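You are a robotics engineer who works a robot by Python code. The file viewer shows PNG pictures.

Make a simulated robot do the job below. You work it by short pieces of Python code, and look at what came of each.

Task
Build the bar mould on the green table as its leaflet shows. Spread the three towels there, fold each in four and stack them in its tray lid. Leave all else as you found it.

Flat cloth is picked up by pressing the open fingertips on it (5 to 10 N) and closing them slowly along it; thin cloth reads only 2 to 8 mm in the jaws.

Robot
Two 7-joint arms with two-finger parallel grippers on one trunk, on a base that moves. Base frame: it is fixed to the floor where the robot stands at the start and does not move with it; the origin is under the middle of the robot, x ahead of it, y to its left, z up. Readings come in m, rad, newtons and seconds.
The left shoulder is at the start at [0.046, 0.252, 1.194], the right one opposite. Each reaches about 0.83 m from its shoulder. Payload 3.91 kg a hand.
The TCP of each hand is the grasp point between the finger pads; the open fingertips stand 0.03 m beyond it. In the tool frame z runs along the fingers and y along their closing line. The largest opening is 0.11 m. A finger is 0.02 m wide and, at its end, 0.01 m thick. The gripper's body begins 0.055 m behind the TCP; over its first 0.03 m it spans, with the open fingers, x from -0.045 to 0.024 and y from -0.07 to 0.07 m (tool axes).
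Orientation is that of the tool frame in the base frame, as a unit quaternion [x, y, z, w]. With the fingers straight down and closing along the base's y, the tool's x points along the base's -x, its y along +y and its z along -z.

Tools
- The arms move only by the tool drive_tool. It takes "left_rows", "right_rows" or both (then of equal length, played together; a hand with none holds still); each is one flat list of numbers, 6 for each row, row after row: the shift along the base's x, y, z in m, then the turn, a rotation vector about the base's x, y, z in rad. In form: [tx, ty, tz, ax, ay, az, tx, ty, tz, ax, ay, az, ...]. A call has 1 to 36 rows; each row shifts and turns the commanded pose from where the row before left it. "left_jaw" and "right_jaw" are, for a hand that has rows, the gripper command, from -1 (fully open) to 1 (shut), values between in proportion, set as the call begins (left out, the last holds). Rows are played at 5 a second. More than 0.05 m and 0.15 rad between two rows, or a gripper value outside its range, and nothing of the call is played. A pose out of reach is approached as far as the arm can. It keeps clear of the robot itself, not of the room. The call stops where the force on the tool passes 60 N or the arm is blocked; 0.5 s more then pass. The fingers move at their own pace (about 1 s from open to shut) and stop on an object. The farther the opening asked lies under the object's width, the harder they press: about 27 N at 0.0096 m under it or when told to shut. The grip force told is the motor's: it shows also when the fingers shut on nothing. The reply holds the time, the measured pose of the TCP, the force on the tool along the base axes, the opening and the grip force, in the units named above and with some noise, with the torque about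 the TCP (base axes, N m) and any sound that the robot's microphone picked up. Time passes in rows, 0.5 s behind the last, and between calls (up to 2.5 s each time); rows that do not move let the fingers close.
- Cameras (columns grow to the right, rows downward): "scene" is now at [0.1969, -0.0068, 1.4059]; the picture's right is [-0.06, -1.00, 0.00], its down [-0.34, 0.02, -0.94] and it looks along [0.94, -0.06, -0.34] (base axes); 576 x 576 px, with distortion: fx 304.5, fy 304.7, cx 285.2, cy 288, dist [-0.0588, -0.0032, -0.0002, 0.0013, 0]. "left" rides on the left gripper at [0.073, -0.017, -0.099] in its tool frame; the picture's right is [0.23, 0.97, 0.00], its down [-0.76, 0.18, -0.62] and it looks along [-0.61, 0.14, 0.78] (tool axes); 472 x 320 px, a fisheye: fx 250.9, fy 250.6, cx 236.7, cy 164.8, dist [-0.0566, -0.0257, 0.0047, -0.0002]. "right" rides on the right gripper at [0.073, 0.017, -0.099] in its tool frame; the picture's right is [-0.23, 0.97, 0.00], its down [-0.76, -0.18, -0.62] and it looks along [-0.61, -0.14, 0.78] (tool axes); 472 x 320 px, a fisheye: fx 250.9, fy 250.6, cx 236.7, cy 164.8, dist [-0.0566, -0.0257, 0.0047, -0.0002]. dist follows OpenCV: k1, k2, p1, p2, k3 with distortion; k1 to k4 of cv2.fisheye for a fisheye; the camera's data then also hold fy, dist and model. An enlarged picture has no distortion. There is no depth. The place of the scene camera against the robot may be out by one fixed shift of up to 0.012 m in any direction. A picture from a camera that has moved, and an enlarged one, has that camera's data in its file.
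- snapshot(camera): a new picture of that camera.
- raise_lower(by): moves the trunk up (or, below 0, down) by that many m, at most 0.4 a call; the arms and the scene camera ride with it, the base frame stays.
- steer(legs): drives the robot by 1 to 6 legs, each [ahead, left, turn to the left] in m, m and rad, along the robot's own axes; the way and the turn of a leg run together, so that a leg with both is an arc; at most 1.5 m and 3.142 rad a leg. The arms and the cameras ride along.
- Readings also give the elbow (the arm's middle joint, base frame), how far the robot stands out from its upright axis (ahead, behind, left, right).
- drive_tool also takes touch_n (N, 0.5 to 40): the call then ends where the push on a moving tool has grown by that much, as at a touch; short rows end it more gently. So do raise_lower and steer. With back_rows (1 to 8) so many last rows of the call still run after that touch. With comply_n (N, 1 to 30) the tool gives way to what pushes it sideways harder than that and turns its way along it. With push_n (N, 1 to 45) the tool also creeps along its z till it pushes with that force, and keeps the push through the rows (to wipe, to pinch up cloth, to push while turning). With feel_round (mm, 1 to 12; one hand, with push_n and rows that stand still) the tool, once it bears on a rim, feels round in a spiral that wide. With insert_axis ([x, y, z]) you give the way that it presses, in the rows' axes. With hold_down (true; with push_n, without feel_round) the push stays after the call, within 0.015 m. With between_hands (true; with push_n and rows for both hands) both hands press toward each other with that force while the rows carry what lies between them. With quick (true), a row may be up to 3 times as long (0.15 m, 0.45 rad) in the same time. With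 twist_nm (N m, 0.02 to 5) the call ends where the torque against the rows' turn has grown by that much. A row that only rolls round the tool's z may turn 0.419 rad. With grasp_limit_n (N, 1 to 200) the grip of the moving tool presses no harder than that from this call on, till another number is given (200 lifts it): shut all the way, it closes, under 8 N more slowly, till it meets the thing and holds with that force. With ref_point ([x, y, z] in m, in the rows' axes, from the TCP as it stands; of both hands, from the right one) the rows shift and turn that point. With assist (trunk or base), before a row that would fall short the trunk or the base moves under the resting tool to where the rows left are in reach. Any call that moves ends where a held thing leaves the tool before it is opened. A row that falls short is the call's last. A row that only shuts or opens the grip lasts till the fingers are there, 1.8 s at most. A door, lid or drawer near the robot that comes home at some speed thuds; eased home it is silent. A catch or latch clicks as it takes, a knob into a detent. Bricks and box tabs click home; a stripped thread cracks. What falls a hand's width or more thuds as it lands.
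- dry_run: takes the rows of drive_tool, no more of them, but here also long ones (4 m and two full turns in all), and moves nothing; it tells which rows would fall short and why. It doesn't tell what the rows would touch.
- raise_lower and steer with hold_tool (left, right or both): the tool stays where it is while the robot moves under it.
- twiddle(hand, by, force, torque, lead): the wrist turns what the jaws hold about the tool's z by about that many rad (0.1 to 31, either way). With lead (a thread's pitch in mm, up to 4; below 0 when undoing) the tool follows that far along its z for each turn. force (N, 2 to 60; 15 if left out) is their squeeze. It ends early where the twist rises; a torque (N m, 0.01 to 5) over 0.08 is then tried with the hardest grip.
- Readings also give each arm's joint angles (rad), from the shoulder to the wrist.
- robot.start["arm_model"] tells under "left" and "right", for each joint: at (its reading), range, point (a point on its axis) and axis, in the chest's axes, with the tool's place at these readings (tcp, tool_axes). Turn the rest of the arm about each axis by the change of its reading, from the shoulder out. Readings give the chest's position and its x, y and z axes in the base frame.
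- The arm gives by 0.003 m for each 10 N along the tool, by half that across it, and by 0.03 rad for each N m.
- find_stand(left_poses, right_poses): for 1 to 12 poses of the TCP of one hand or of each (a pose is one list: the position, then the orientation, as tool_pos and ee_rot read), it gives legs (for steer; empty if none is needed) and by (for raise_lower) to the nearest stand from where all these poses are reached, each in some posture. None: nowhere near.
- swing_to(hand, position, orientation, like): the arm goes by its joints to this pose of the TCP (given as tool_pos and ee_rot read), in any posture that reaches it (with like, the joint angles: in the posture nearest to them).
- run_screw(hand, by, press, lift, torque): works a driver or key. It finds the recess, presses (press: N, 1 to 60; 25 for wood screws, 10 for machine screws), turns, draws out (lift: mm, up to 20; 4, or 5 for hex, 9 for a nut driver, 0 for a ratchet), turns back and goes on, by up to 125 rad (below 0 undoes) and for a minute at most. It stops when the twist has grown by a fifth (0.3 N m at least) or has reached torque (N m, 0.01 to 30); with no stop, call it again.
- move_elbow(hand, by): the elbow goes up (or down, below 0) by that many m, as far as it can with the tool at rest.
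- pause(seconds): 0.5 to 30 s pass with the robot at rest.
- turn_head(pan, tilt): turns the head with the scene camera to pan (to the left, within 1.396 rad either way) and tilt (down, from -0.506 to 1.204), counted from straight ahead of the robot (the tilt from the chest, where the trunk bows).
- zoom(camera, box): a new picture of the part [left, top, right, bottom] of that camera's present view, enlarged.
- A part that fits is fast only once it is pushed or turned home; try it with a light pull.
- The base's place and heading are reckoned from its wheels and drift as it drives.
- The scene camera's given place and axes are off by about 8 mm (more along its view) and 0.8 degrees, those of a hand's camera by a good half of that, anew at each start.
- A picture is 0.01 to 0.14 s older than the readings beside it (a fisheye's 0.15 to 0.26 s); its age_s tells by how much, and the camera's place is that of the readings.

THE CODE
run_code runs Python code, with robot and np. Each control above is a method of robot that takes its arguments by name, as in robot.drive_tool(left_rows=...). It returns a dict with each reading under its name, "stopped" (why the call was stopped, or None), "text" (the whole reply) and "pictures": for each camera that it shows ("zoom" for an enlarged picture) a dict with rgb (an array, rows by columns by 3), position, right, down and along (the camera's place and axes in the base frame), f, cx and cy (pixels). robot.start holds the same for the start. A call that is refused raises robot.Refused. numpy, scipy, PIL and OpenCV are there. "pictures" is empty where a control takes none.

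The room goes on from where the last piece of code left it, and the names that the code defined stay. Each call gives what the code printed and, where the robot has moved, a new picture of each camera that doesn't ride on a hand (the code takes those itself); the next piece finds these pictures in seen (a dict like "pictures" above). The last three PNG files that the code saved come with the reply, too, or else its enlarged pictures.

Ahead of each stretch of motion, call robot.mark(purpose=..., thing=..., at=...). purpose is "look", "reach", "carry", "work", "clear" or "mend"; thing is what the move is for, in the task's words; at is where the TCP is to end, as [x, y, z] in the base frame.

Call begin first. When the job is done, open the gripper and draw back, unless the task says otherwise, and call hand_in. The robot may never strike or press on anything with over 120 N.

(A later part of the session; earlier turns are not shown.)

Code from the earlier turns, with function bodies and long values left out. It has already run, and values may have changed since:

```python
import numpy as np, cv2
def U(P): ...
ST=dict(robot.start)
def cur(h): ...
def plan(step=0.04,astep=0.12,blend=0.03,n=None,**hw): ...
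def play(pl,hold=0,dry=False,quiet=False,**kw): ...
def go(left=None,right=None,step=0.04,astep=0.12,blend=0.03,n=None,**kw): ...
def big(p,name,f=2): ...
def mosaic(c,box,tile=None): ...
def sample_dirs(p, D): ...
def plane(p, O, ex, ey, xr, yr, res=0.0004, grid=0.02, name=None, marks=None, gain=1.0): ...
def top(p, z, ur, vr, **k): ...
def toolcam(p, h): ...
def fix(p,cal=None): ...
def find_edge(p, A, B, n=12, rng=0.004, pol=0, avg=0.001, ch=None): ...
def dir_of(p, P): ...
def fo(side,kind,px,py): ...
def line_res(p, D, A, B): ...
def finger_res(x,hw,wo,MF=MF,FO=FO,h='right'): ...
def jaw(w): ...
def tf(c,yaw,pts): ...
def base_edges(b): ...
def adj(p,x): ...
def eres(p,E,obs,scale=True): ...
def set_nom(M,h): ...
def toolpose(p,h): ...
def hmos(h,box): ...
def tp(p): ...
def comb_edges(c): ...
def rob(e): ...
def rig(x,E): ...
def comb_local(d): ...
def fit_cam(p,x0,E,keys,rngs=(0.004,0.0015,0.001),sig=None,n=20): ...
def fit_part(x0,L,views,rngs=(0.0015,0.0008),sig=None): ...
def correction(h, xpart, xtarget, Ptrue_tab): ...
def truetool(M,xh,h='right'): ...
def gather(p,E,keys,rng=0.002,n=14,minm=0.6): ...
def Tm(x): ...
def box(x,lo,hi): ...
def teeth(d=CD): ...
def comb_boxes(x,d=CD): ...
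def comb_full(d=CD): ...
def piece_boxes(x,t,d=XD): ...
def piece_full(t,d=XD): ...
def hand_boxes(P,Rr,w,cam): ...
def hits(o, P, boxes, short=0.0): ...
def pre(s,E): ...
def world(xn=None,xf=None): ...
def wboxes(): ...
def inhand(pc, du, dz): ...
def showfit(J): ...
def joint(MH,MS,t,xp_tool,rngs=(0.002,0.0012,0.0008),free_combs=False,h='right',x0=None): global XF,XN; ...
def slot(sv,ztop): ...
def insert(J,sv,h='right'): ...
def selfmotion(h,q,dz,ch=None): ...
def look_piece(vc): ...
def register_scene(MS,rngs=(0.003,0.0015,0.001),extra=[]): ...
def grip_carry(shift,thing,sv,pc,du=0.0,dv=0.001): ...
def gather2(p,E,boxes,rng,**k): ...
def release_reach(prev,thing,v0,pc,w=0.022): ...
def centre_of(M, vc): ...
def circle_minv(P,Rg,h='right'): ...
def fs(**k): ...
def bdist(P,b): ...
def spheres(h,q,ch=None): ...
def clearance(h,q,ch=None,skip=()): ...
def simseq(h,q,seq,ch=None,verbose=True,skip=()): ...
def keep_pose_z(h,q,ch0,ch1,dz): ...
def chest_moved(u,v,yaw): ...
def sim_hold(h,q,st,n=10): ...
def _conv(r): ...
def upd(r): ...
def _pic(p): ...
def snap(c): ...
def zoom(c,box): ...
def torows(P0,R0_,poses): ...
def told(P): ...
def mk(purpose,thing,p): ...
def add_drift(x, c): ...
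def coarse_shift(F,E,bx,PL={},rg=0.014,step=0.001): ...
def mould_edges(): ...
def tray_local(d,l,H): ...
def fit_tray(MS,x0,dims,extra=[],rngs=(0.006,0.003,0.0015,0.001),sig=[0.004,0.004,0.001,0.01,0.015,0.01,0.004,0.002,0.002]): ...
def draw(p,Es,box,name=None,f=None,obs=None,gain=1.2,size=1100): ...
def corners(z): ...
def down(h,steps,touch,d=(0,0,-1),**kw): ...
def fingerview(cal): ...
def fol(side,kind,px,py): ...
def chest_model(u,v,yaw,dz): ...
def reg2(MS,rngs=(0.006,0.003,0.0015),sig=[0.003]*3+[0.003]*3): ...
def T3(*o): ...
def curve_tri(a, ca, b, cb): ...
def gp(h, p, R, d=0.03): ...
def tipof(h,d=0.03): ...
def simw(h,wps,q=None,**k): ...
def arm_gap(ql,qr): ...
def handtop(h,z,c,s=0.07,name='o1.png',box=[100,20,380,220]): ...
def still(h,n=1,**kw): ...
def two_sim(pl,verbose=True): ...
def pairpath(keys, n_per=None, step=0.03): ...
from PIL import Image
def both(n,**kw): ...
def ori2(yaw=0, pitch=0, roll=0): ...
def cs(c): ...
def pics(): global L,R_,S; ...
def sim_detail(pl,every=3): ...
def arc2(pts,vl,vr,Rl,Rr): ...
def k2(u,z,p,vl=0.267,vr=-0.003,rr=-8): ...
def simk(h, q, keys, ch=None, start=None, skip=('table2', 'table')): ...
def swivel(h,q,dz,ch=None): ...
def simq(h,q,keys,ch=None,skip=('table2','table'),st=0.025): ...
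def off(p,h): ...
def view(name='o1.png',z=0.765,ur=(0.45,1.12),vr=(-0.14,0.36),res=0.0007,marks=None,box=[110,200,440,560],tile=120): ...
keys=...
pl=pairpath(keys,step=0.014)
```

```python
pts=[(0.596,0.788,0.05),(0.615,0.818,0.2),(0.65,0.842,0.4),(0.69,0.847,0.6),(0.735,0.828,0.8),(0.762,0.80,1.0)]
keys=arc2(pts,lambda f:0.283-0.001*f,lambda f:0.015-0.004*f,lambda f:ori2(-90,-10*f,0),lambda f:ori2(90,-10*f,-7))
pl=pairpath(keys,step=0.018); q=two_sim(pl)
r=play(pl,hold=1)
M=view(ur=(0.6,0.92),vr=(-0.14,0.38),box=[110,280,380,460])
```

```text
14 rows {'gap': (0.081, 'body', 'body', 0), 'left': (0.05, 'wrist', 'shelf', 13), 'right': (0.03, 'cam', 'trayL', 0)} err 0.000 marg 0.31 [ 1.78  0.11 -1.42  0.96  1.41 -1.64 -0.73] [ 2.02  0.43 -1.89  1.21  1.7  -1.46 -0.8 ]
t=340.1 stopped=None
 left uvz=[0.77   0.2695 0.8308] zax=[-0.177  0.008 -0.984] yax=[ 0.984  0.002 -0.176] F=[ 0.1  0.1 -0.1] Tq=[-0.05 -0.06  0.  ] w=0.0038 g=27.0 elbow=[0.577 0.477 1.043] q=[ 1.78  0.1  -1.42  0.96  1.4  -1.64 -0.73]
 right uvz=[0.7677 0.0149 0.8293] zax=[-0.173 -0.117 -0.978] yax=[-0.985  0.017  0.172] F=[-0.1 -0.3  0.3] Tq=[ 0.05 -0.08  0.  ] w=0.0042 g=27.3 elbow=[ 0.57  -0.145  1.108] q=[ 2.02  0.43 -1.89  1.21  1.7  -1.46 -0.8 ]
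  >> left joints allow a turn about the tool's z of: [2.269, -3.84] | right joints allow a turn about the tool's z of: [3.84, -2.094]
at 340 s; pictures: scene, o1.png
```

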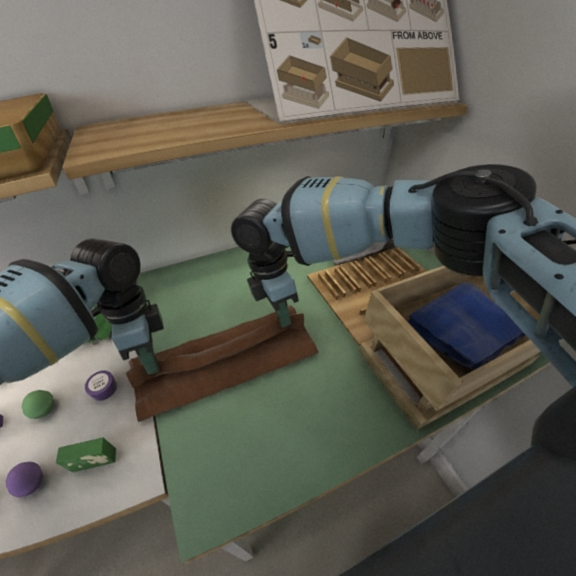

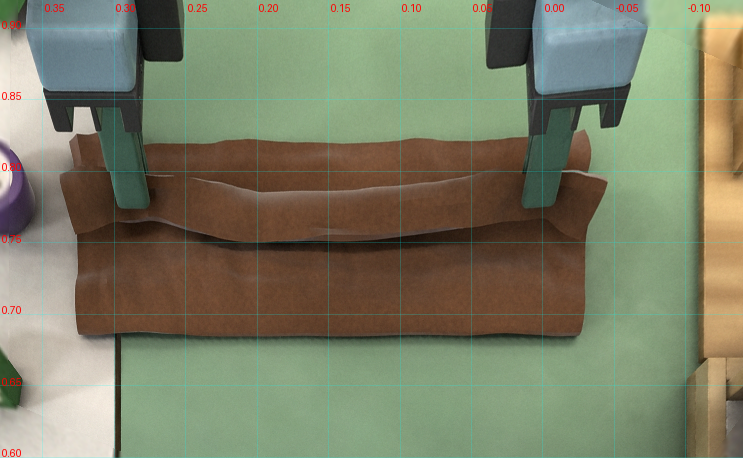

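```python
def k2(u,z,p,vl=0.282,vr=0.011,rr=-6): return ((u,vl,z),ori2(-90,p,0),(u,vr,z),ori2(90,p,rr))
keys=[k2(0.761,0.781,-6),k2(0.787,0.779,0),k2(0.822,0.782,8),k2(0.83,0.805,13)]
pl=pairpath(keys,step=0.013); pl={h:[cur(h)]*3+pl[h] for h in pl}; q=two_sim(pl)
r=play(pl,hold=2,left_jaw=jaw(0.06),right_jaw=jaw(0.06))
pics(); M=view(ur=(0.6,0.92),vr=(-0.14,0.38),box=[110,280,380,460])
```

```text
12 rows {'gap': (0.083, 'body', 'body', 0), 'left': (0.05, 'wrist', 'shelf', 0), 'right': (0.054, 'wrist', 'shelf', 0)} err 0.000 marg 0.36 [ 1.8   0.17 -1.48  1.1   1.14 -1.37 -0.62] [ 2.05  0.48 -1.92  1.33  1.4  -1.16 -0.65]
t=343.7 stopped=None
 left uvz=[0.8268 0.2708 0.8368] zax=[ 0.226 -0.007 -0.974] yax=[0.974 0.004 0.226] F=[-0.3  0.   0.3] Tq=[-0.   -0.03  0.  ] w=0.0595 g=0.1 elbow=[0.576 0.499 1.046] q=[ 1.79  0.17 -1.46  1.1   1.13 -1.38 -0.62]
 right uvz=[0.8233 0.014  0.8338] zax=[ 0.223 -0.105 -0.969] yax=[-0.975 -0.026 -0.221] F=[-0.4 -0.5  0.6] Tq=[ 0.06 -0.03  0.03] w=0.0602 g=0.0 elbow=[ 0.563 -0.161  1.119] q=[ 2.05  0.48 -1.93  1.33  1.4  -1.16 -0.65]
  >> left_mean force: [-0.09, 0.16, 0.33] | right_mean force: [-0.41, -0.13, 0.55] | left joints allow a turn about the tool's z of: [2.443, -4.189] | right joints allow a turn about the tool's z of: [3.665, -2.269]
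at 344 s; pictures: scene, l.png, r.png, o1.png
```

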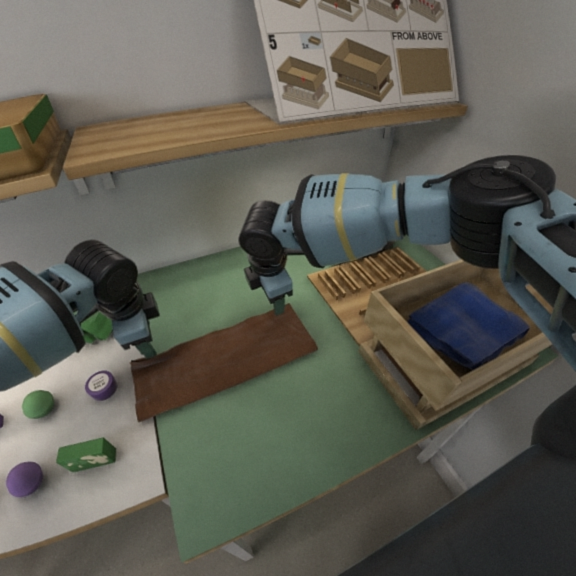

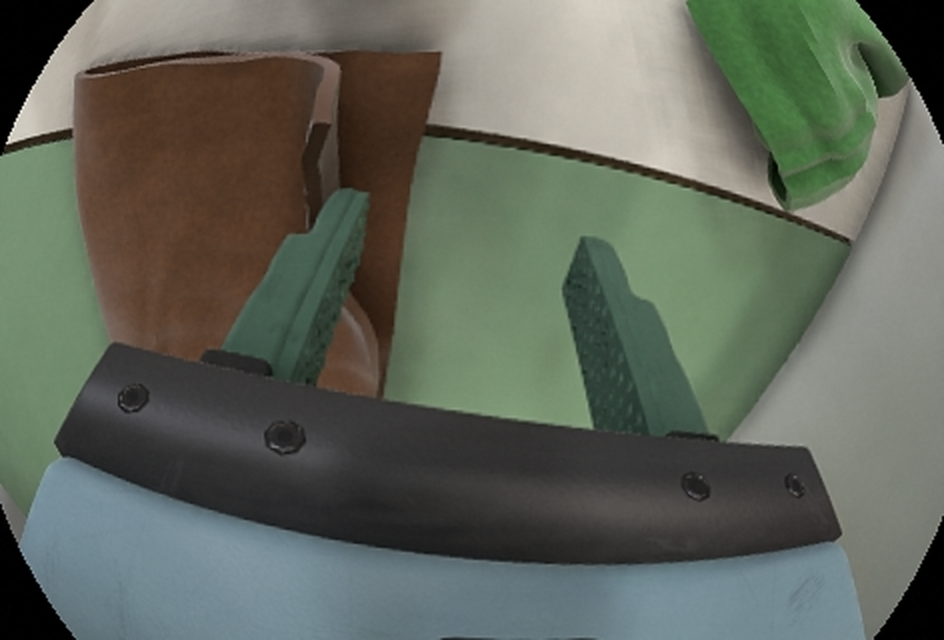

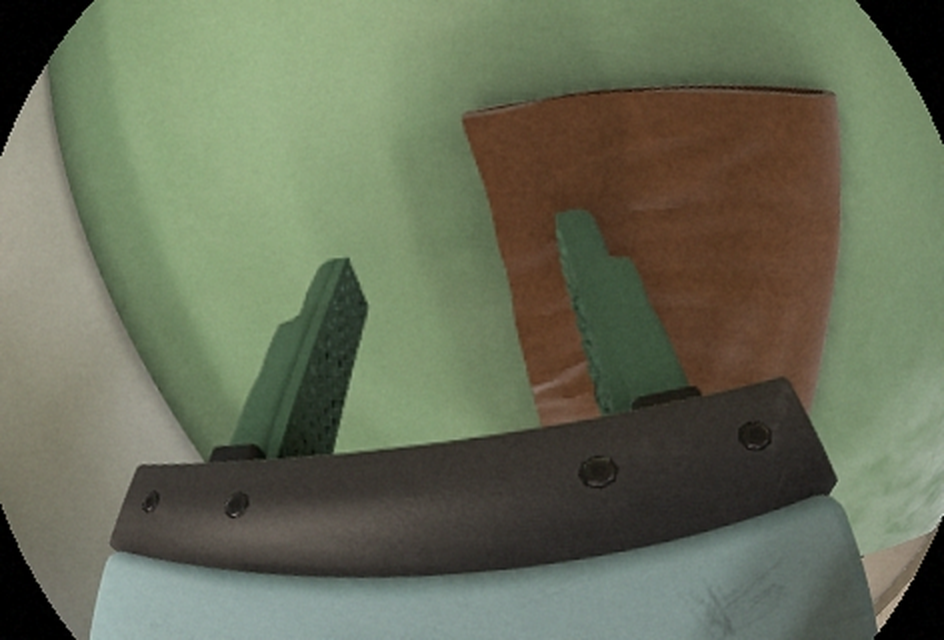

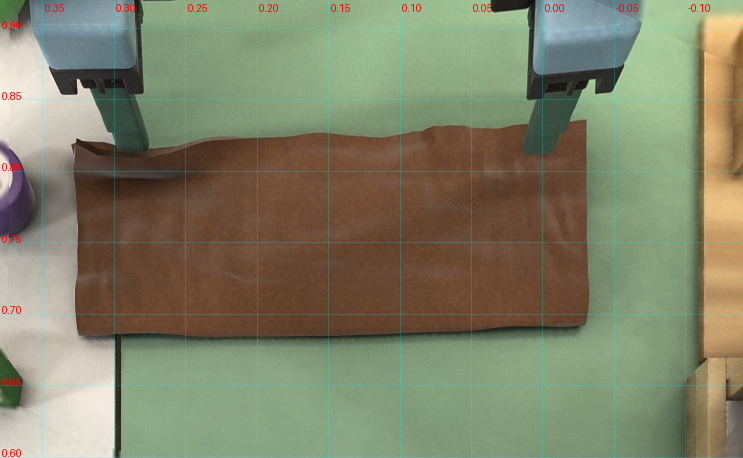

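```python
z=zoom('left',[100,10,240,200]); Image.fromarray(np.clip(z['rgb']*1.6,0,255).astype(np.uint8)).resize((944,944),Image.LANCZOS).save('z.png')
z=zoom('scene',[115,330,215,430]); Image.fromarray(np.clip(z['rgb']*1.8,0,255).astype(np.uint8)).resize((944,944),Image.LANCZOS).save('z2.png')
```

```text
at 344 s; pictures: z.png, z2.png
```

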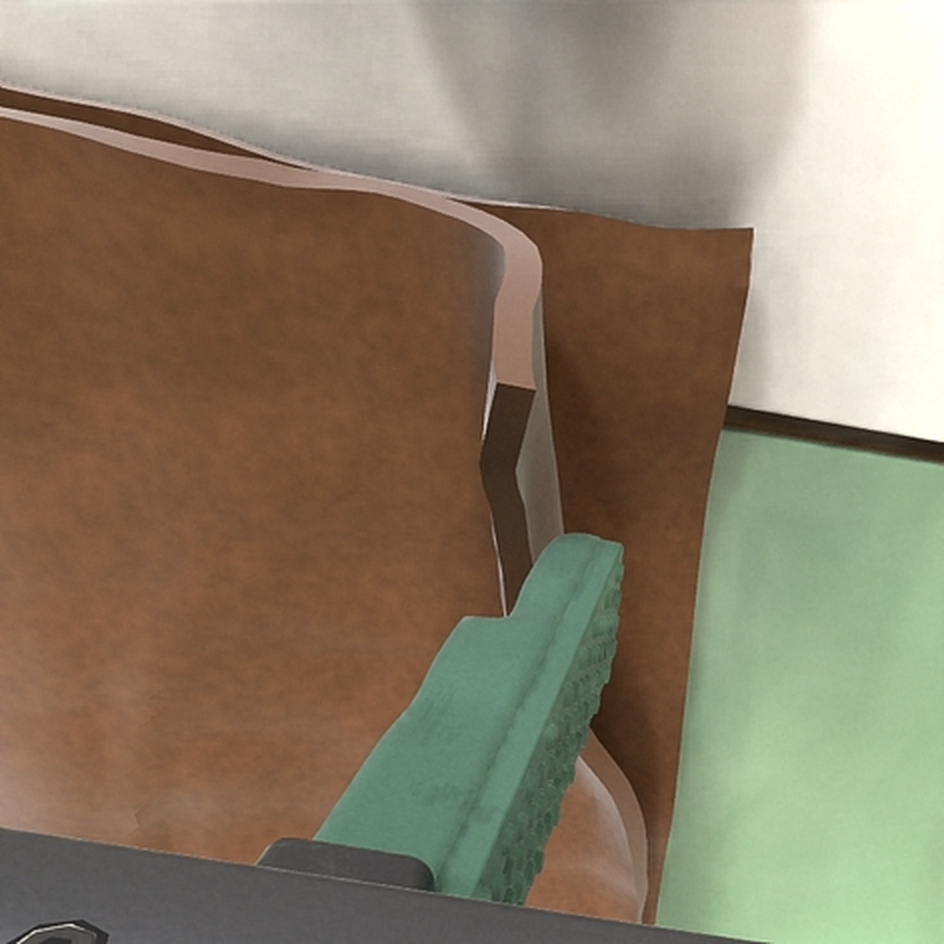

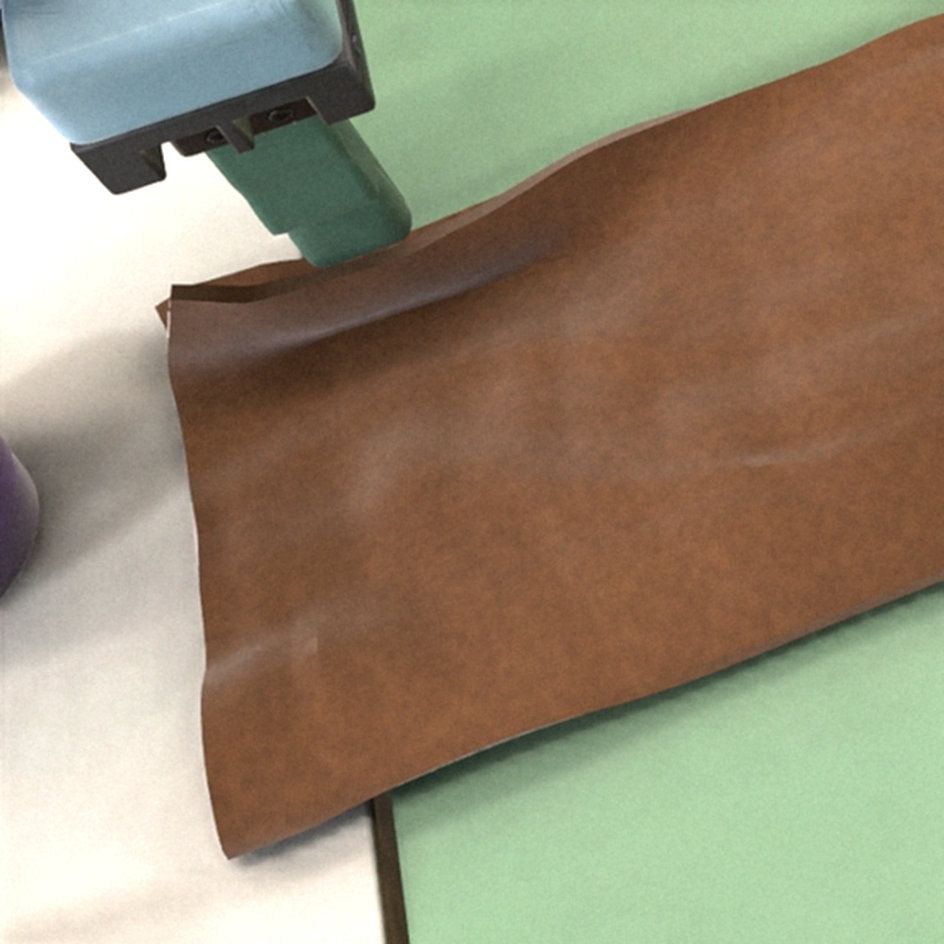

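```python
keys=[((0.85,0.286,0.835),ori2(-88,20,-3),(0.825,0.008,0.825),ori2(78,11,-5)),
      ((0.83,0.33,0.875),ori2(-80,18,-3),(0.80,0.0,0.835),ori2(55,9,-4)),
      ((0.75,0.43,0.90),ori2(-65,12,0),(0.77,-0.005,0.83),ori2(22,5,-2)),
      ((0.68,0.52,0.90),ori2(-50,10,0),(0.759,-0.006,0.805),ori2(0,3,0))]
pl=pairpath(keys,step=0.035); q=two_sim(pl)
simk('right',q['right'],[('pick',(0.759,-0.006,0.768),ori2(0,3,0)),('drag',(0.759,-0.036,0.772),ori2(0,3,0))])
mk('reach','brown towel, right edge',(0.757,-0.006,0.80))
r=play(pl,hold=2,right_jaw=jaw(0.04))
M=view(ur=(0.6,0.92),vr=(-0.14,0.38),box=[110,280,380,460])
handtop('right',0.768,(0.76,-0.0),s=0.08,name='o3.png')
```

```text
15 rows {'gap': (0.092, 'body', 'body', 0), 'left': (0.056, 'wrist', 'shelf', 2), 'right': (0.056, 'wrist', 'shelf', 1)} err 0.000 marg 0.40 [ 1.77  1.02 -1.25  2.02  1.33 -1.6   0.08] [ 2.03  0.66 -1.85  1.53  1.53 -1.24  0.89]
pick     el [ 0.539 -0.206  1.096] q [ 1.97  0.63 -1.88  1.48  1.49 -1.18  0.88] clr (0.035, 'fore', 'trayL') err 0.000 marg 0.69
drag     el [ 0.528 -0.224  1.099] q [ 1.98  0.7  -1.88  1.49  1.5  -1.18  0.83] clr (0.034, 'fore', 'trayF') err 0.000 marg 0.69
t=347.4 stopped=None
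 left uvz=[0.6771 0.5071 0.9316] zax=[ 0.169  0.003 -0.986] yax=[0.755 0.643 0.131] F=[-0.   0.1  0.8] Tq=[-0.03  0.01 -0.01] w=0.0595 g=0.0 elbow=[0.446 0.74  1.087] q=[ 1.8   1.02 -1.29  2.01  1.34 -1.59  0.08]
 right uvz=[ 0.7576 -0.0061  0.8344] zax=[ 0.053 -0.    -0.999] yax=[0.004 1.    0.   ] F=[-0.2 -0.3  0.2] Tq=[ 0.04 -0.03  0.  ] w=0.0403 g=0.0 elbow=[ 0.536 -0.212  1.115] q=[ 2.04  0.65 -1.86  1.53  1.53 -1.24  0.89]
  >> left_mean force: [0.04, 0.38, 0.57] | right_mean force: [-0.21, -0.21, 0.23] | left joints allow a turn about the tool's z of: [2.967, -2.967] | right joints allow a turn about the tool's z of: [2.094, -3.84]
at 347 s; pictures: scene, o1.png, o3.png
```

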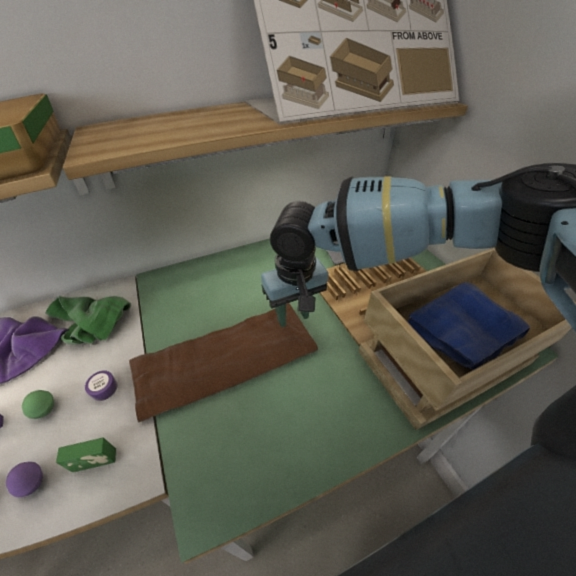

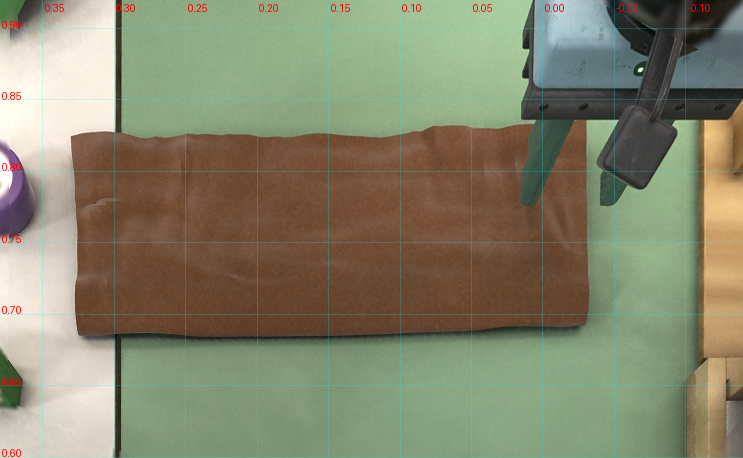

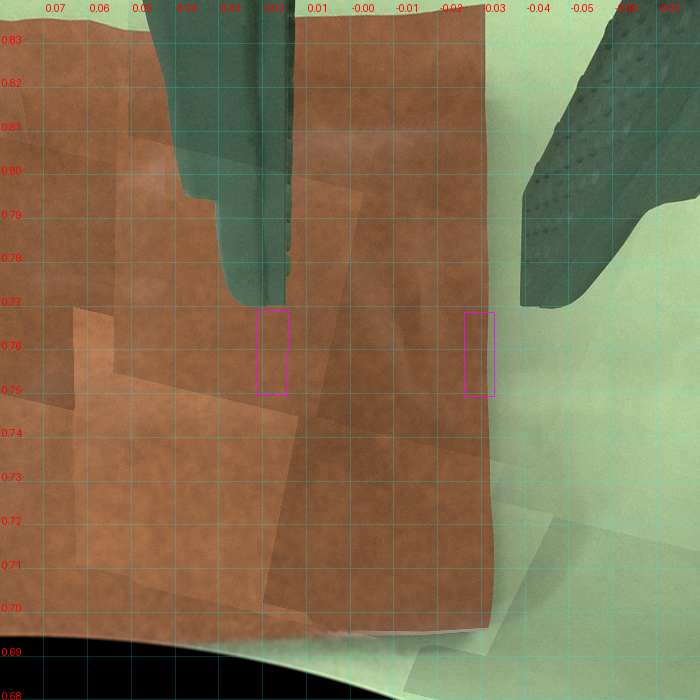

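```python
r=go(right=[gp('right',(0.764,-0.0055,0.773),ori2(0,3,0))],step=0.025,quiet=True)
r=still('right',6,push_n=7); print(tipof('right'))
mk('work','brown towel: second fold',(0.752,0.225,0.83))
if ST['right_force'][2]>4:
    r=still('right',5,right_jaw=1,push_n=7)
    if ST['right_gripper_width']>0.007:
        r=go(right=[gp('right',(0.763,-0.012,0.775),ori2(0,3,0)),gp('right',(0.76,-0.036,0.777),ori2(0,3,0))],step=0.014,blend=0.005,hold=1)
pics(); M=view(ur=(0.6,0.92),vr=(-0.14,0.38),box=[110,280,380,460])
```

```text
t=349.6 stopped=None
 right uvz=[ 0.7628 -0.0059  0.7982] zax=[ 0.054  0.002 -0.999] yax=[0.002 1.    0.002] F=[-1.6 -1.   6.4] Tq=[0.07 0.04 0.02] w=0.0403 g=0.0 elbow=[ 0.541 -0.203  1.094] q=[ 1.96  0.62 -1.87  1.45  1.49 -1.18  0.87]
  >> left_mean force: [0.05, 0.27, 0.61] | right_mean force: [-1.01, -0.22, 3.82] | right joints allow a turn about the tool's z of: [2.094, -3.84]
[ 0.7645 -0.0058  0.7682]
t=351.6 stopped=None
 right uvz=[ 0.7633 -0.0049  0.7986] zax=[ 0.054  0.002 -0.999] yax=[0.002 1.    0.002] F=[-1.1  0.5  7.2] Tq=[ 0.03 -0.01  0.01] w=0.0090 g=26.9 elbow=[ 0.541 -0.202  1.094] q=[ 1.96  0.62 -1.86  1.45  1.49 -1.18  0.87]
  >> left_mean force: [0.11, 0.3, 0.62] | right_mean force: [-0.21, 0.66, 6.96] | right joints allow a turn about the tool's z of: [2.094, -3.84]
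t=352.6 stopped=None
 right uvz=[ 0.7573 -0.0369  0.8038] zax=[ 0.052  0.002 -0.999] yax=[0.002 1.    0.002] F=[-0.2  0.3  0.6] Tq=[-0.   -0.02  0.  ] w=0.0086 g=28.0 elbow=[ 0.526 -0.226  1.097] q=[ 1.97  0.7  -1.85  1.49  1.49 -1.19  0.83]
  >> right joints allow a turn about the tool's z of: [2.094, -3.84]
at 353 s; pictures: scene, l.png, r.png, o1.png
```

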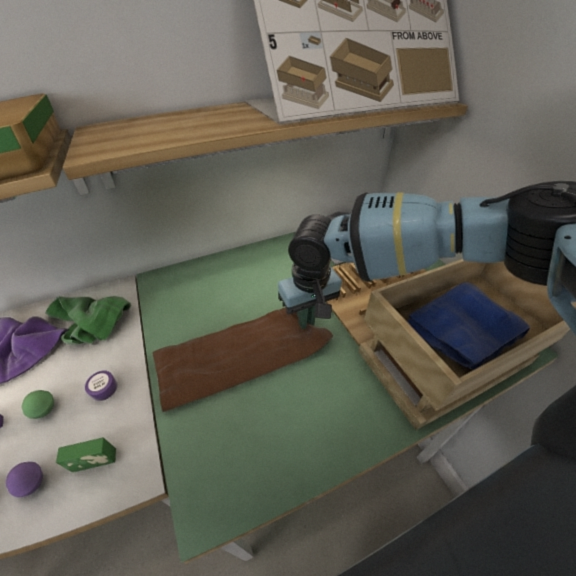

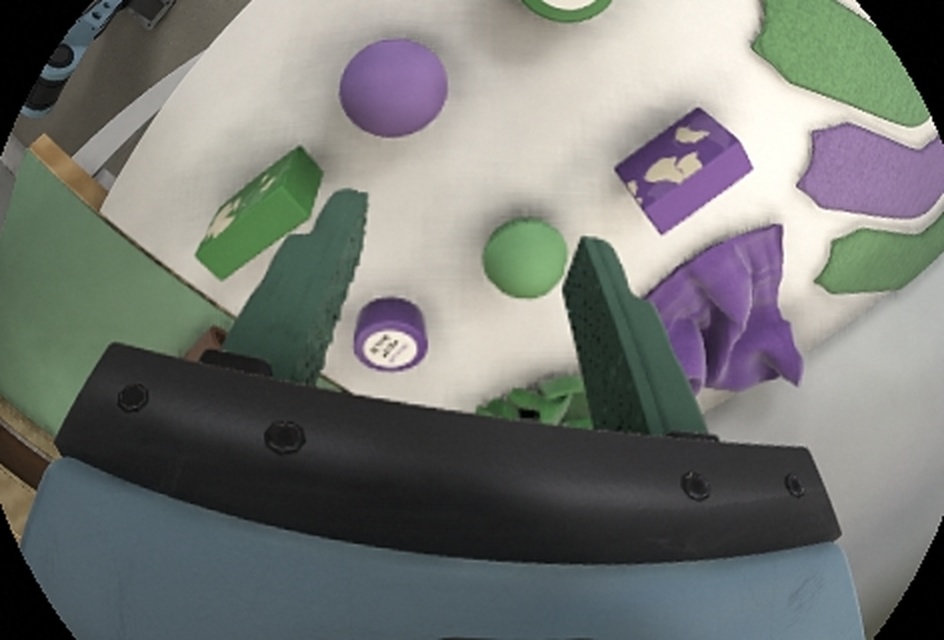

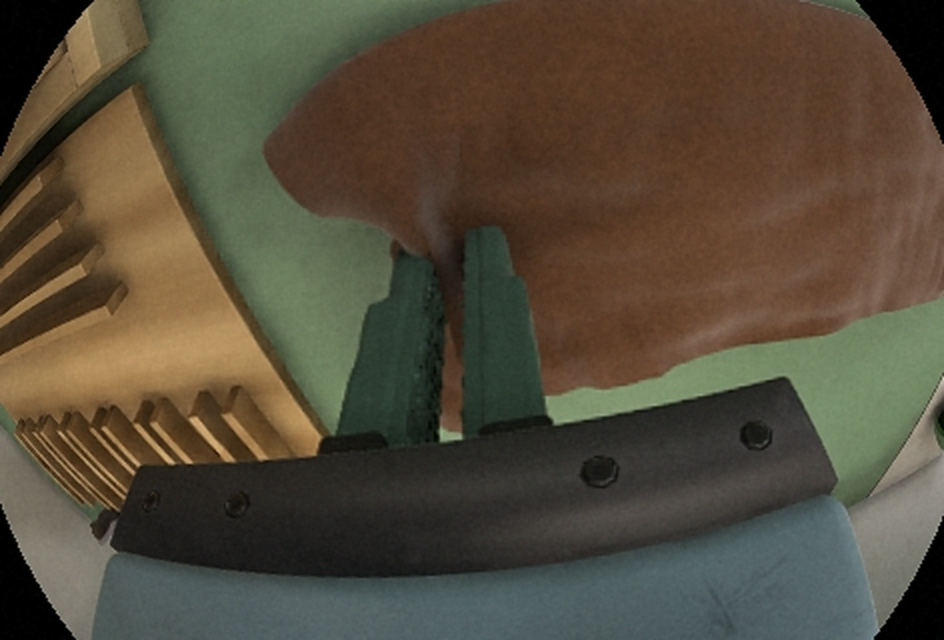

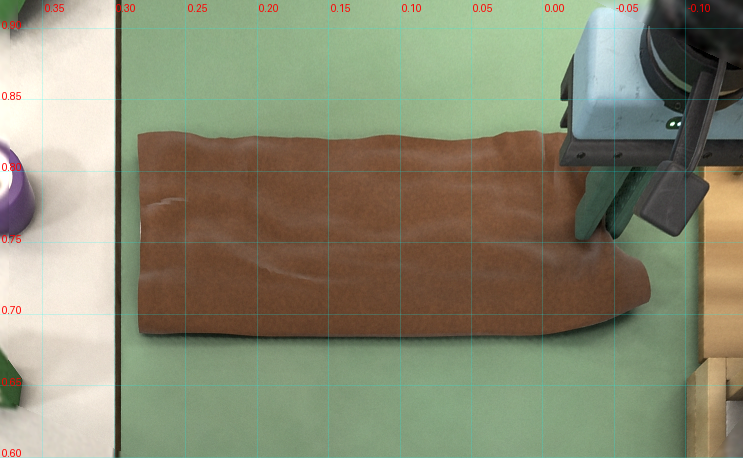

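```python
pts=[(-0.031,0.797,3,0),(-0.003,0.84,5,0),(0.046,0.875,8,0),(0.105,0.885,11,-2),(0.164,0.862,13,-4),(0.197,0.832,14,-5),(0.216,0.807,15,-5)]
w=[gp('right',(0.759,v,z),ori2(0,p,rl)) for v,z,p,rl in pts]
pl=plan(step=0.022,right=w,blend=0.02); sim_detail(pl,8)
r=play(pl,hold=1)
pics(); M=view(ur=(0.6,0.92),vr=(-0.04,0.38),box=[110,280,380,460],res=0.0005)
```

```text
0  | r el [ 0.53 -0.23  1.1 ] q [ 2.   0.7 -1.8  1.5  1.5 -1.2  0.8] (0.045, 'fore', 'trayL')
8  | r el [ 0.56 -0.16  1.15] q [ 2.1  0.5 -1.8  1.6  1.5 -1.3  1.2] (0.096, 'body', 'shelf')
16  | r el [ 0.59 -0.04  1.11] q [ 2.   0.1 -1.9  1.4  1.3 -1.3  1.3] (0.119, 'elbow', 'trayL')
t=356.5 stopped=None
 right uvz=[0.7515 0.2188 0.8351] zax=[ 0.26  -0.09  -0.962] yax=[-0.007  0.995 -0.095] F=[-0.2  0.   0.2] Tq=[ 0.01 -0.01  0.01] w=0.0086 g=27.2 elbow=[ 0.589 -0.036  1.11 ] q=[ 2.02  0.1  -1.88  1.37  1.32 -1.28  1.34]
  >> right joints allow a turn about the tool's z of: [1.745, -4.363]
at 357 s; pictures: scene, l.png, r.png, o1.png
```

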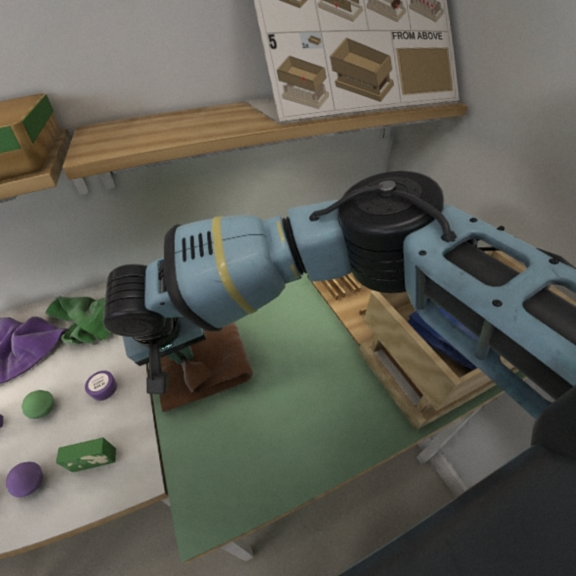

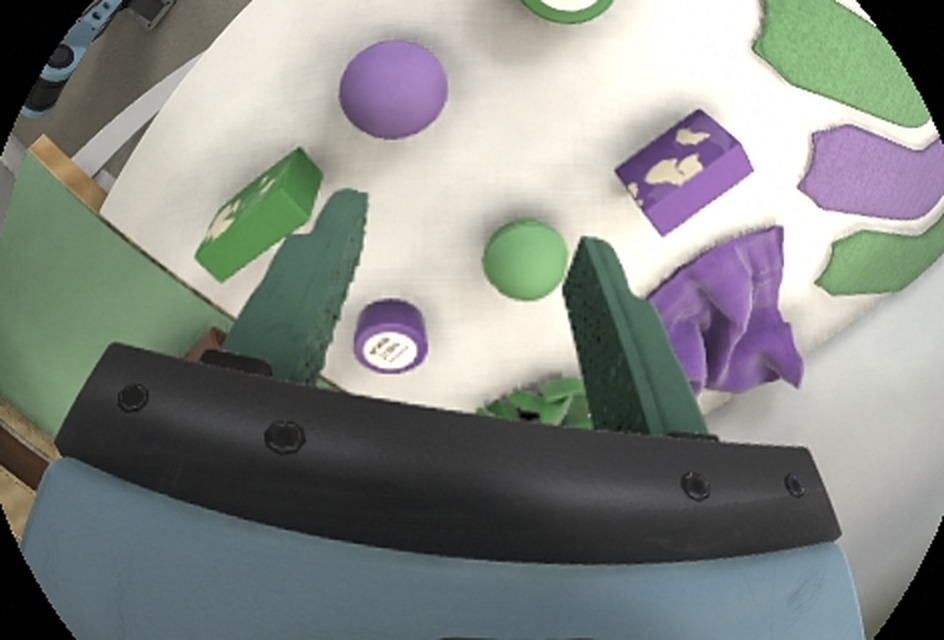

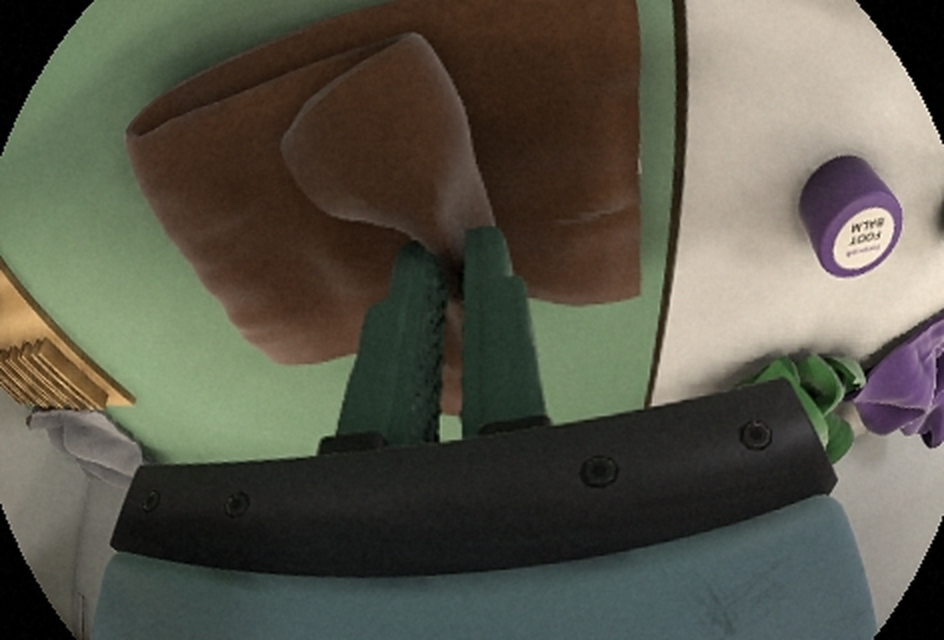

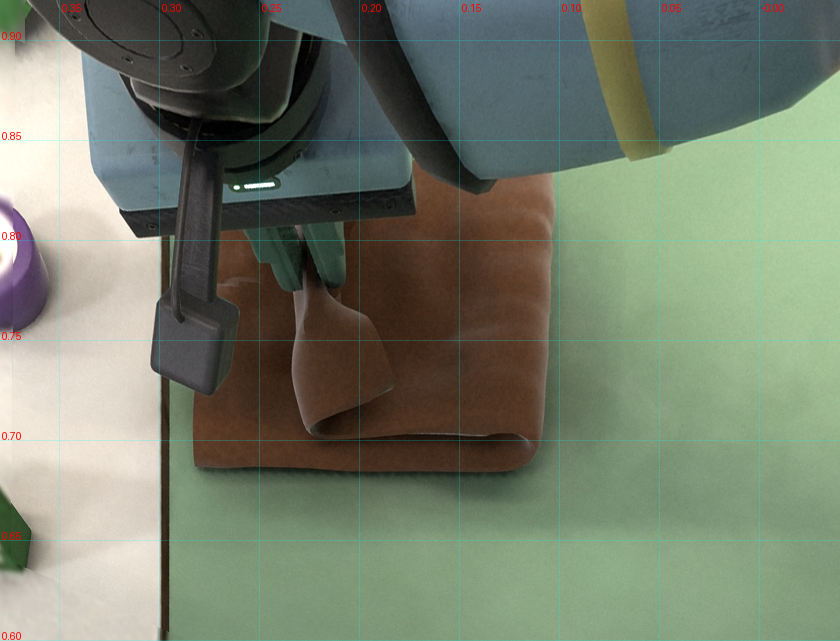

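```python
w=[gp('right',(0.757,v,z),ori2(0,p,rl)) for v,z,p,rl in [(0.213,0.791,15,-4),(0.24,0.790,16,-2),(0.282,0.790,17,0),(0.288,0.835,17,0),(0.23,0.85,13,0)]]
pl=plan(step=0.015,right=w,blend=0.008); pl['right']=[cur('right')]*2+pl['right']
r=play(pl,right_jaw=jaw(0.045),quiet=True)
mk('reach','folded brown towel',(0.755,0.156,0.805))
r=go(right=[gp('right',(0.758,0.158,0.822),ori2(0,8,0))],step=0.03,hold=2,right_jaw=jaw(0.075))
pics(); M=view(ur=(0.6,0.92),vr=(-0.04,0.38),box=[110,280,380,460],res=0.0005)
handtop('right',0.778,(0.76,0.19),s=0.12,name='o3.png',box=[90,0,420,220])
```

```text
t=362.0 stopped=None
 right uvz=[0.7533 0.1571 0.852 ] zax=[ 0.143  0.002 -0.99 ] yax=[0.001 1.    0.002] F=[-0.2  0.   0.3] Tq=[-0.01 -0.01  0.01] w=0.0746 g=0.0 elbow=[ 0.58  -0.106  1.112] q=[ 2.02  0.31 -1.8   1.47  1.43 -1.28  1.2 ]
  >> left_mean force: [0.34, -0.01, 0.39] | right_mean force: [-0.27, -0.35, 0.28] | right joints allow a turn about the tool's z of: [1.745, -4.189]
at 362 s; pictures: scene, r.png, o1.png, o3.png
```

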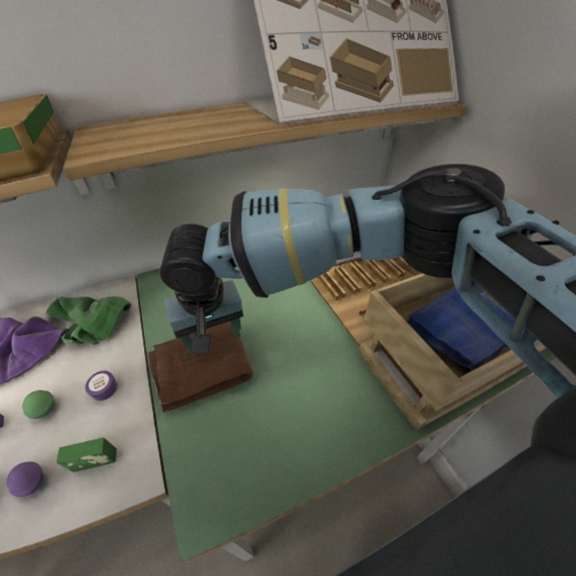

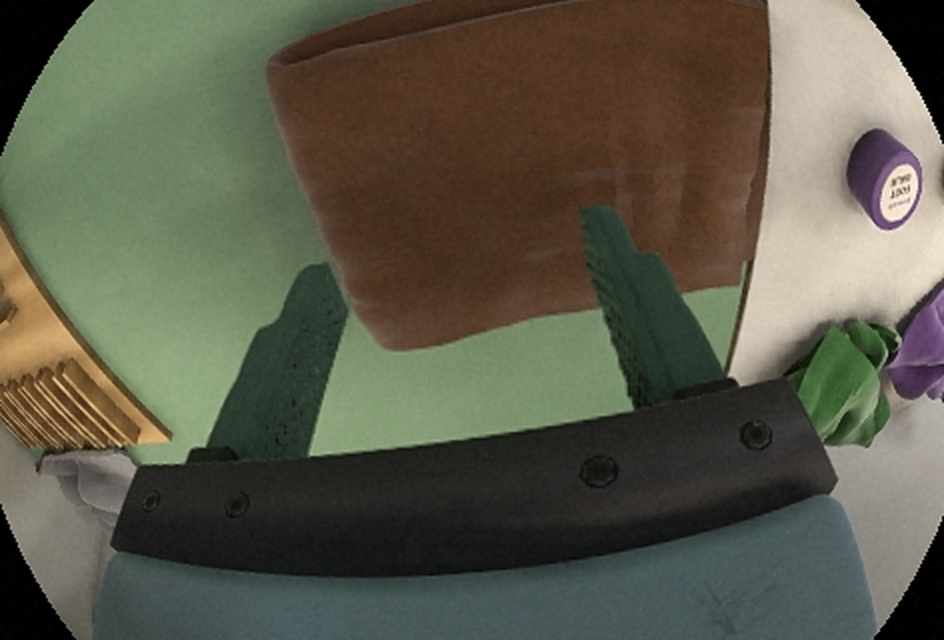

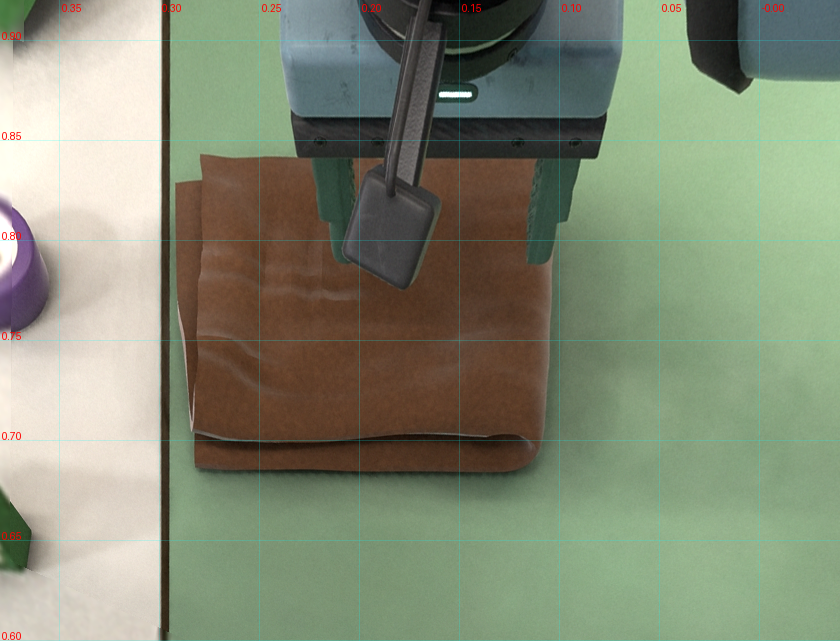

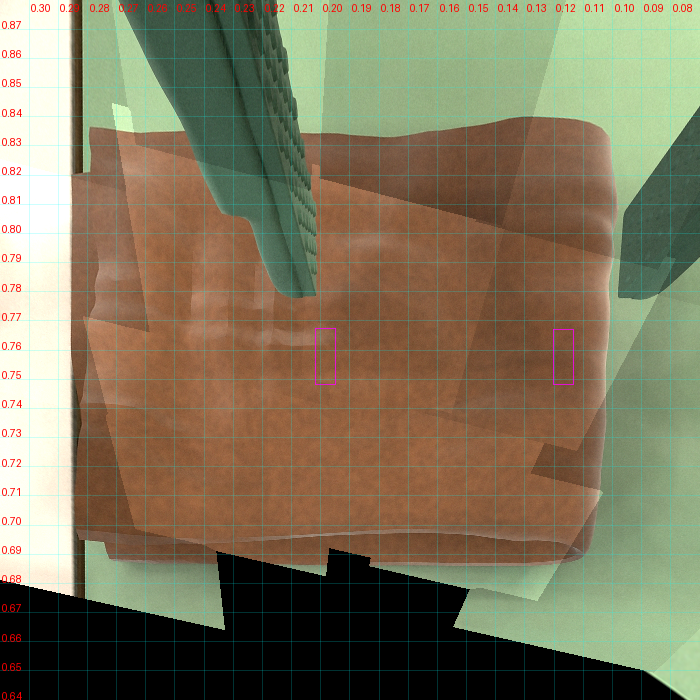

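```python
r=go(right=[gp('right',(0.759,0.151,0.781),ori2(0,5,0))],step=0.02,quiet=True)
r=still('right',6,push_n=8); print(tipof('right'))
if ST['right_force'][2]>5:
    r=still('right',6,right_jaw=1,push_n=8); print(tipof('right'))
pics()
lay=[('l1',(0.758,0.156,0.83),ori2(0,6,0)),('l2',(0.735,0.13,0.94),ori2(0,8,0)),('l3',(0.655,0.0,1.055),ori2(0,8,3)),('a',(0.59,-0.11,1.07),ori2(0,6,4)),('b',(0.573,-0.185,1.06),ori2(0,3,4)),('c',(0.573,-0.195,1.005),ori2(0,0,2)),('d',(0.573,-0.215,0.968),ori2(0,-2,0)),('e',(0.573,-0.27,0.917),ori2(0,-3,0)),('f',(0.573,-0.303,0.90),ori2(0,-3,0))]
simk('right',ST['right_joint angles'],lay)
```

```text
t=364.3 stopped=None
 right uvz=[0.7575 0.1517 0.8048] zax=[ 0.089  0.002 -0.996] yax=[0.    1.    0.002] F=[-1.  -0.9  5.8] Tq=[0.08 0.04 0.03] w=0.0742 g=0.0 elbow=[ 0.58  -0.097  1.082] q=[ 1.93  0.28 -1.8   1.35  1.43 -1.24  1.12]
  >> left_mean force: [0.38, 0.02, 0.43] | right_mean force: [-0.75, -0.18, 3.44] | right joints allow a turn about the tool's z of: [1.92, -4.014]
[0.7602 0.1517 0.7749]
t=367.1 stopped=None
 right uvz=[0.758  0.1525 0.8046] zax=[ 0.093  0.001 -0.996] yax=[-0.006  1.    -0.   ] F=[0.2 1.6 8.5] Tq=[ 0.05 -0.06  0.1 ] w=0.0173 g=26.7 elbow=[ 0.579 -0.096  1.081] q=[ 1.92  0.28 -1.8   1.35  1.42 -1.25  1.12]
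  >> left_mean force: [0.37, 0.04, 0.39] | right_mean force: [0.57, 1.35, 8.34] | right joints allow a turn about the tool's z of: [1.92, -4.014]
[0.7608 0.1526 0.7747]
l1       el [ 0.58  -0.104  1.111] q [ 2.01  0.3  -1.76  1.43  1.47 -1.32  1.15] clr (0.088, 'elbow', 'trayL') err 0.000 marg 0.68
l2       el [ 0.566 -0.145  1.171] q [ 2.19  0.44 -1.68  1.64  1.57 -1.47  1.21] clr (0.09, 'body', 'shelf') err 0.000 marg 0.54
l3       el [ 0.473 -0.272  1.208] q [ 2.39  0.89 -1.54  2.    1.79 -1.64  1.13] clr (0.095, 'body', 'shelf') err 0.000 marg 0.36
a        el [ 0.373 -0.341  1.182] q [ 2.45  1.26 -1.49  2.13  1.89 -1.77  0.93] clr (0.068, 'elbow', 'wallR') err 0.000 marg 0.24
b        el [ 0.325 -0.358  1.16 ] q [ 2.44  1.43 -1.5   2.06  1.87 -1.86  0.7 ] clr (0.051, 'elbow', 'wallR') err 0.000 marg 0.15
c        el [ 0.319 -0.36   1.149] q [ 2.35  1.46 -1.58  2.09  1.78 -1.78  0.66] clr (0.049, 'elbow', 'wallR') err 0.000 marg 0.17
d        el [ 0.313 -0.362  1.141] q [ 2.29  1.48 -1.64  2.07  1.69 -1.74  0.6 ] clr (0.047, 'elbow', 'wallR') err 0.000 marg 0.24
e        el [ 0.291 -0.365  1.131] q [ 2.21  1.55 -1.71  1.96  1.6  -1.64  0.41] clr (0.044, 'elbow', 'wallR') err 0.000 marg 0.28
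f        el [ 0.283 -0.366  1.128] q [ 2.19  1.58 -1.73  1.88  1.58 -1.6   0.3 ] clr (0.043, 'elbow', 'wallR') err 0.000 marg 0.38
at 367 s; pictures: scene, l.png, r.png
```

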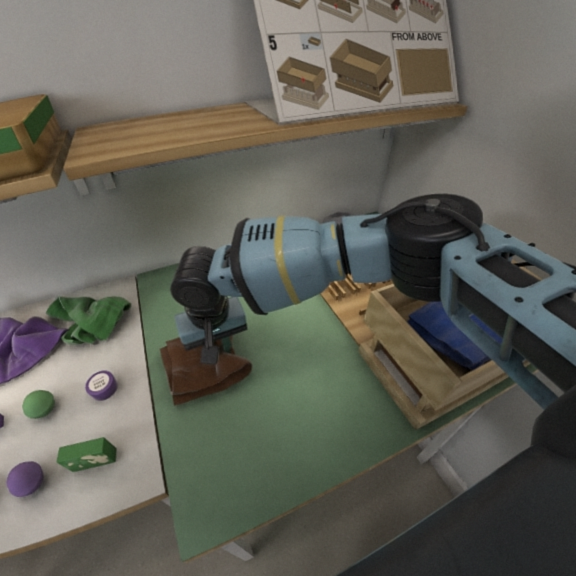

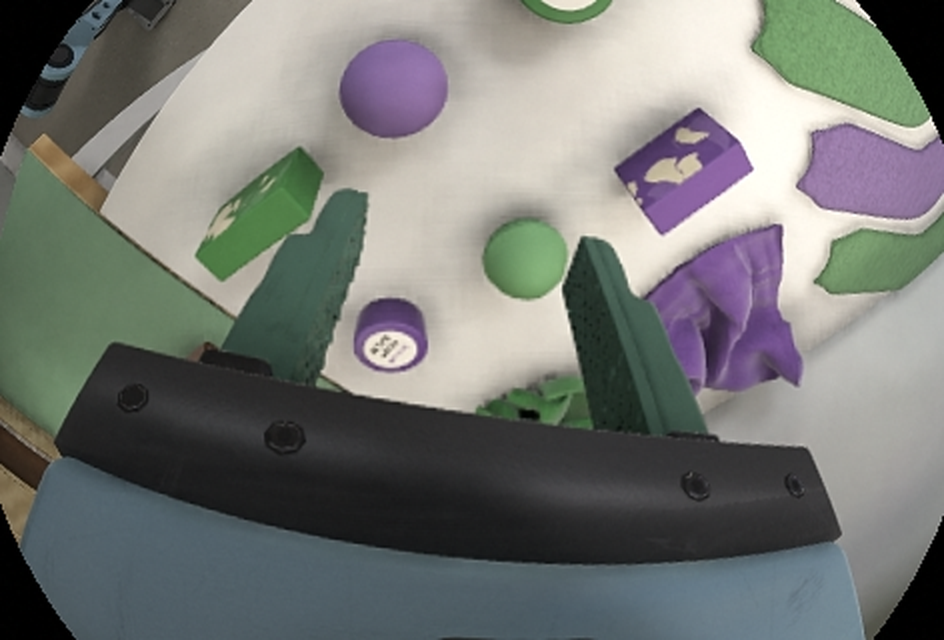

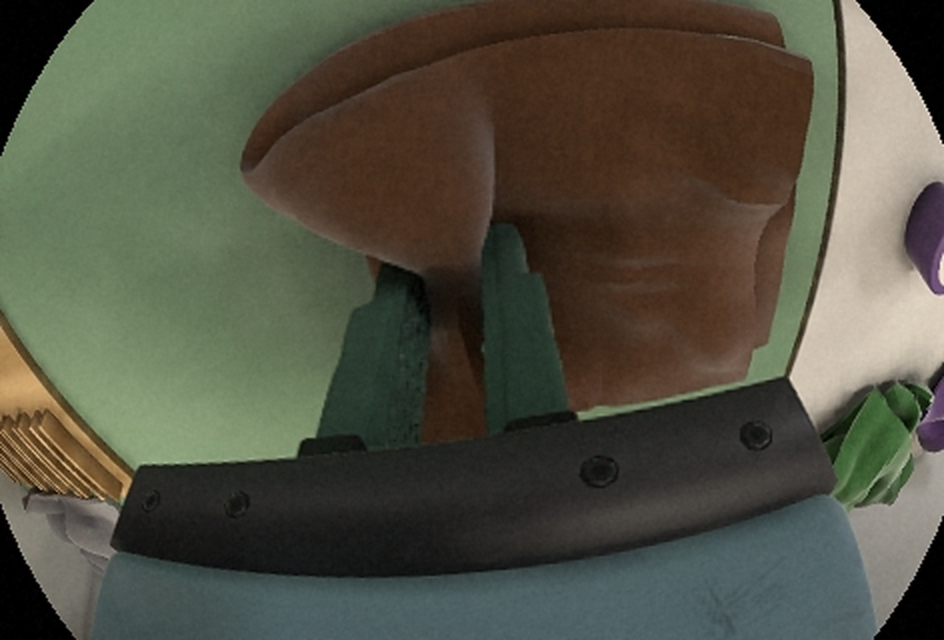

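```python
mk('carry','folded brown towel',(0.574,-0.303,0.93))
r=go(right=[gp('right',k[1],k[2]) for k in lay[:6]],step=0.03,hold=2)
pics(); z=zoom('scene',[340,200,576,436]); Image.fromarray(np.clip(z['rgb']*1.5,0,255).astype(np.uint8)).resize((900,900),Image.LANCZOS).save('z.png')
```

```text
t=372.0 stopped=None
 right uvz=[ 0.5724 -0.1982  1.0307] zax=[-0.007  0.031 -0.999] yax=[0.004 1.    0.031] F=[-0.3 -0.4  0. ] Tq=[ 0.02 -0.06  0.05] w=0.0163 g=25.0 elbow=[ 0.318 -0.361  1.146] q=[ 2.28  1.46 -1.52  2.09  1.76 -1.79  0.66]
  >> left_mean force: [0.05, 0.47, -0.03] | right_mean force: [-0.26, -0.22, -0.34] | right joints allow a turn about the tool's z of: [2.269, -3.665]
at 373 s; pictures: scene, l.png, r.png, z.png
```

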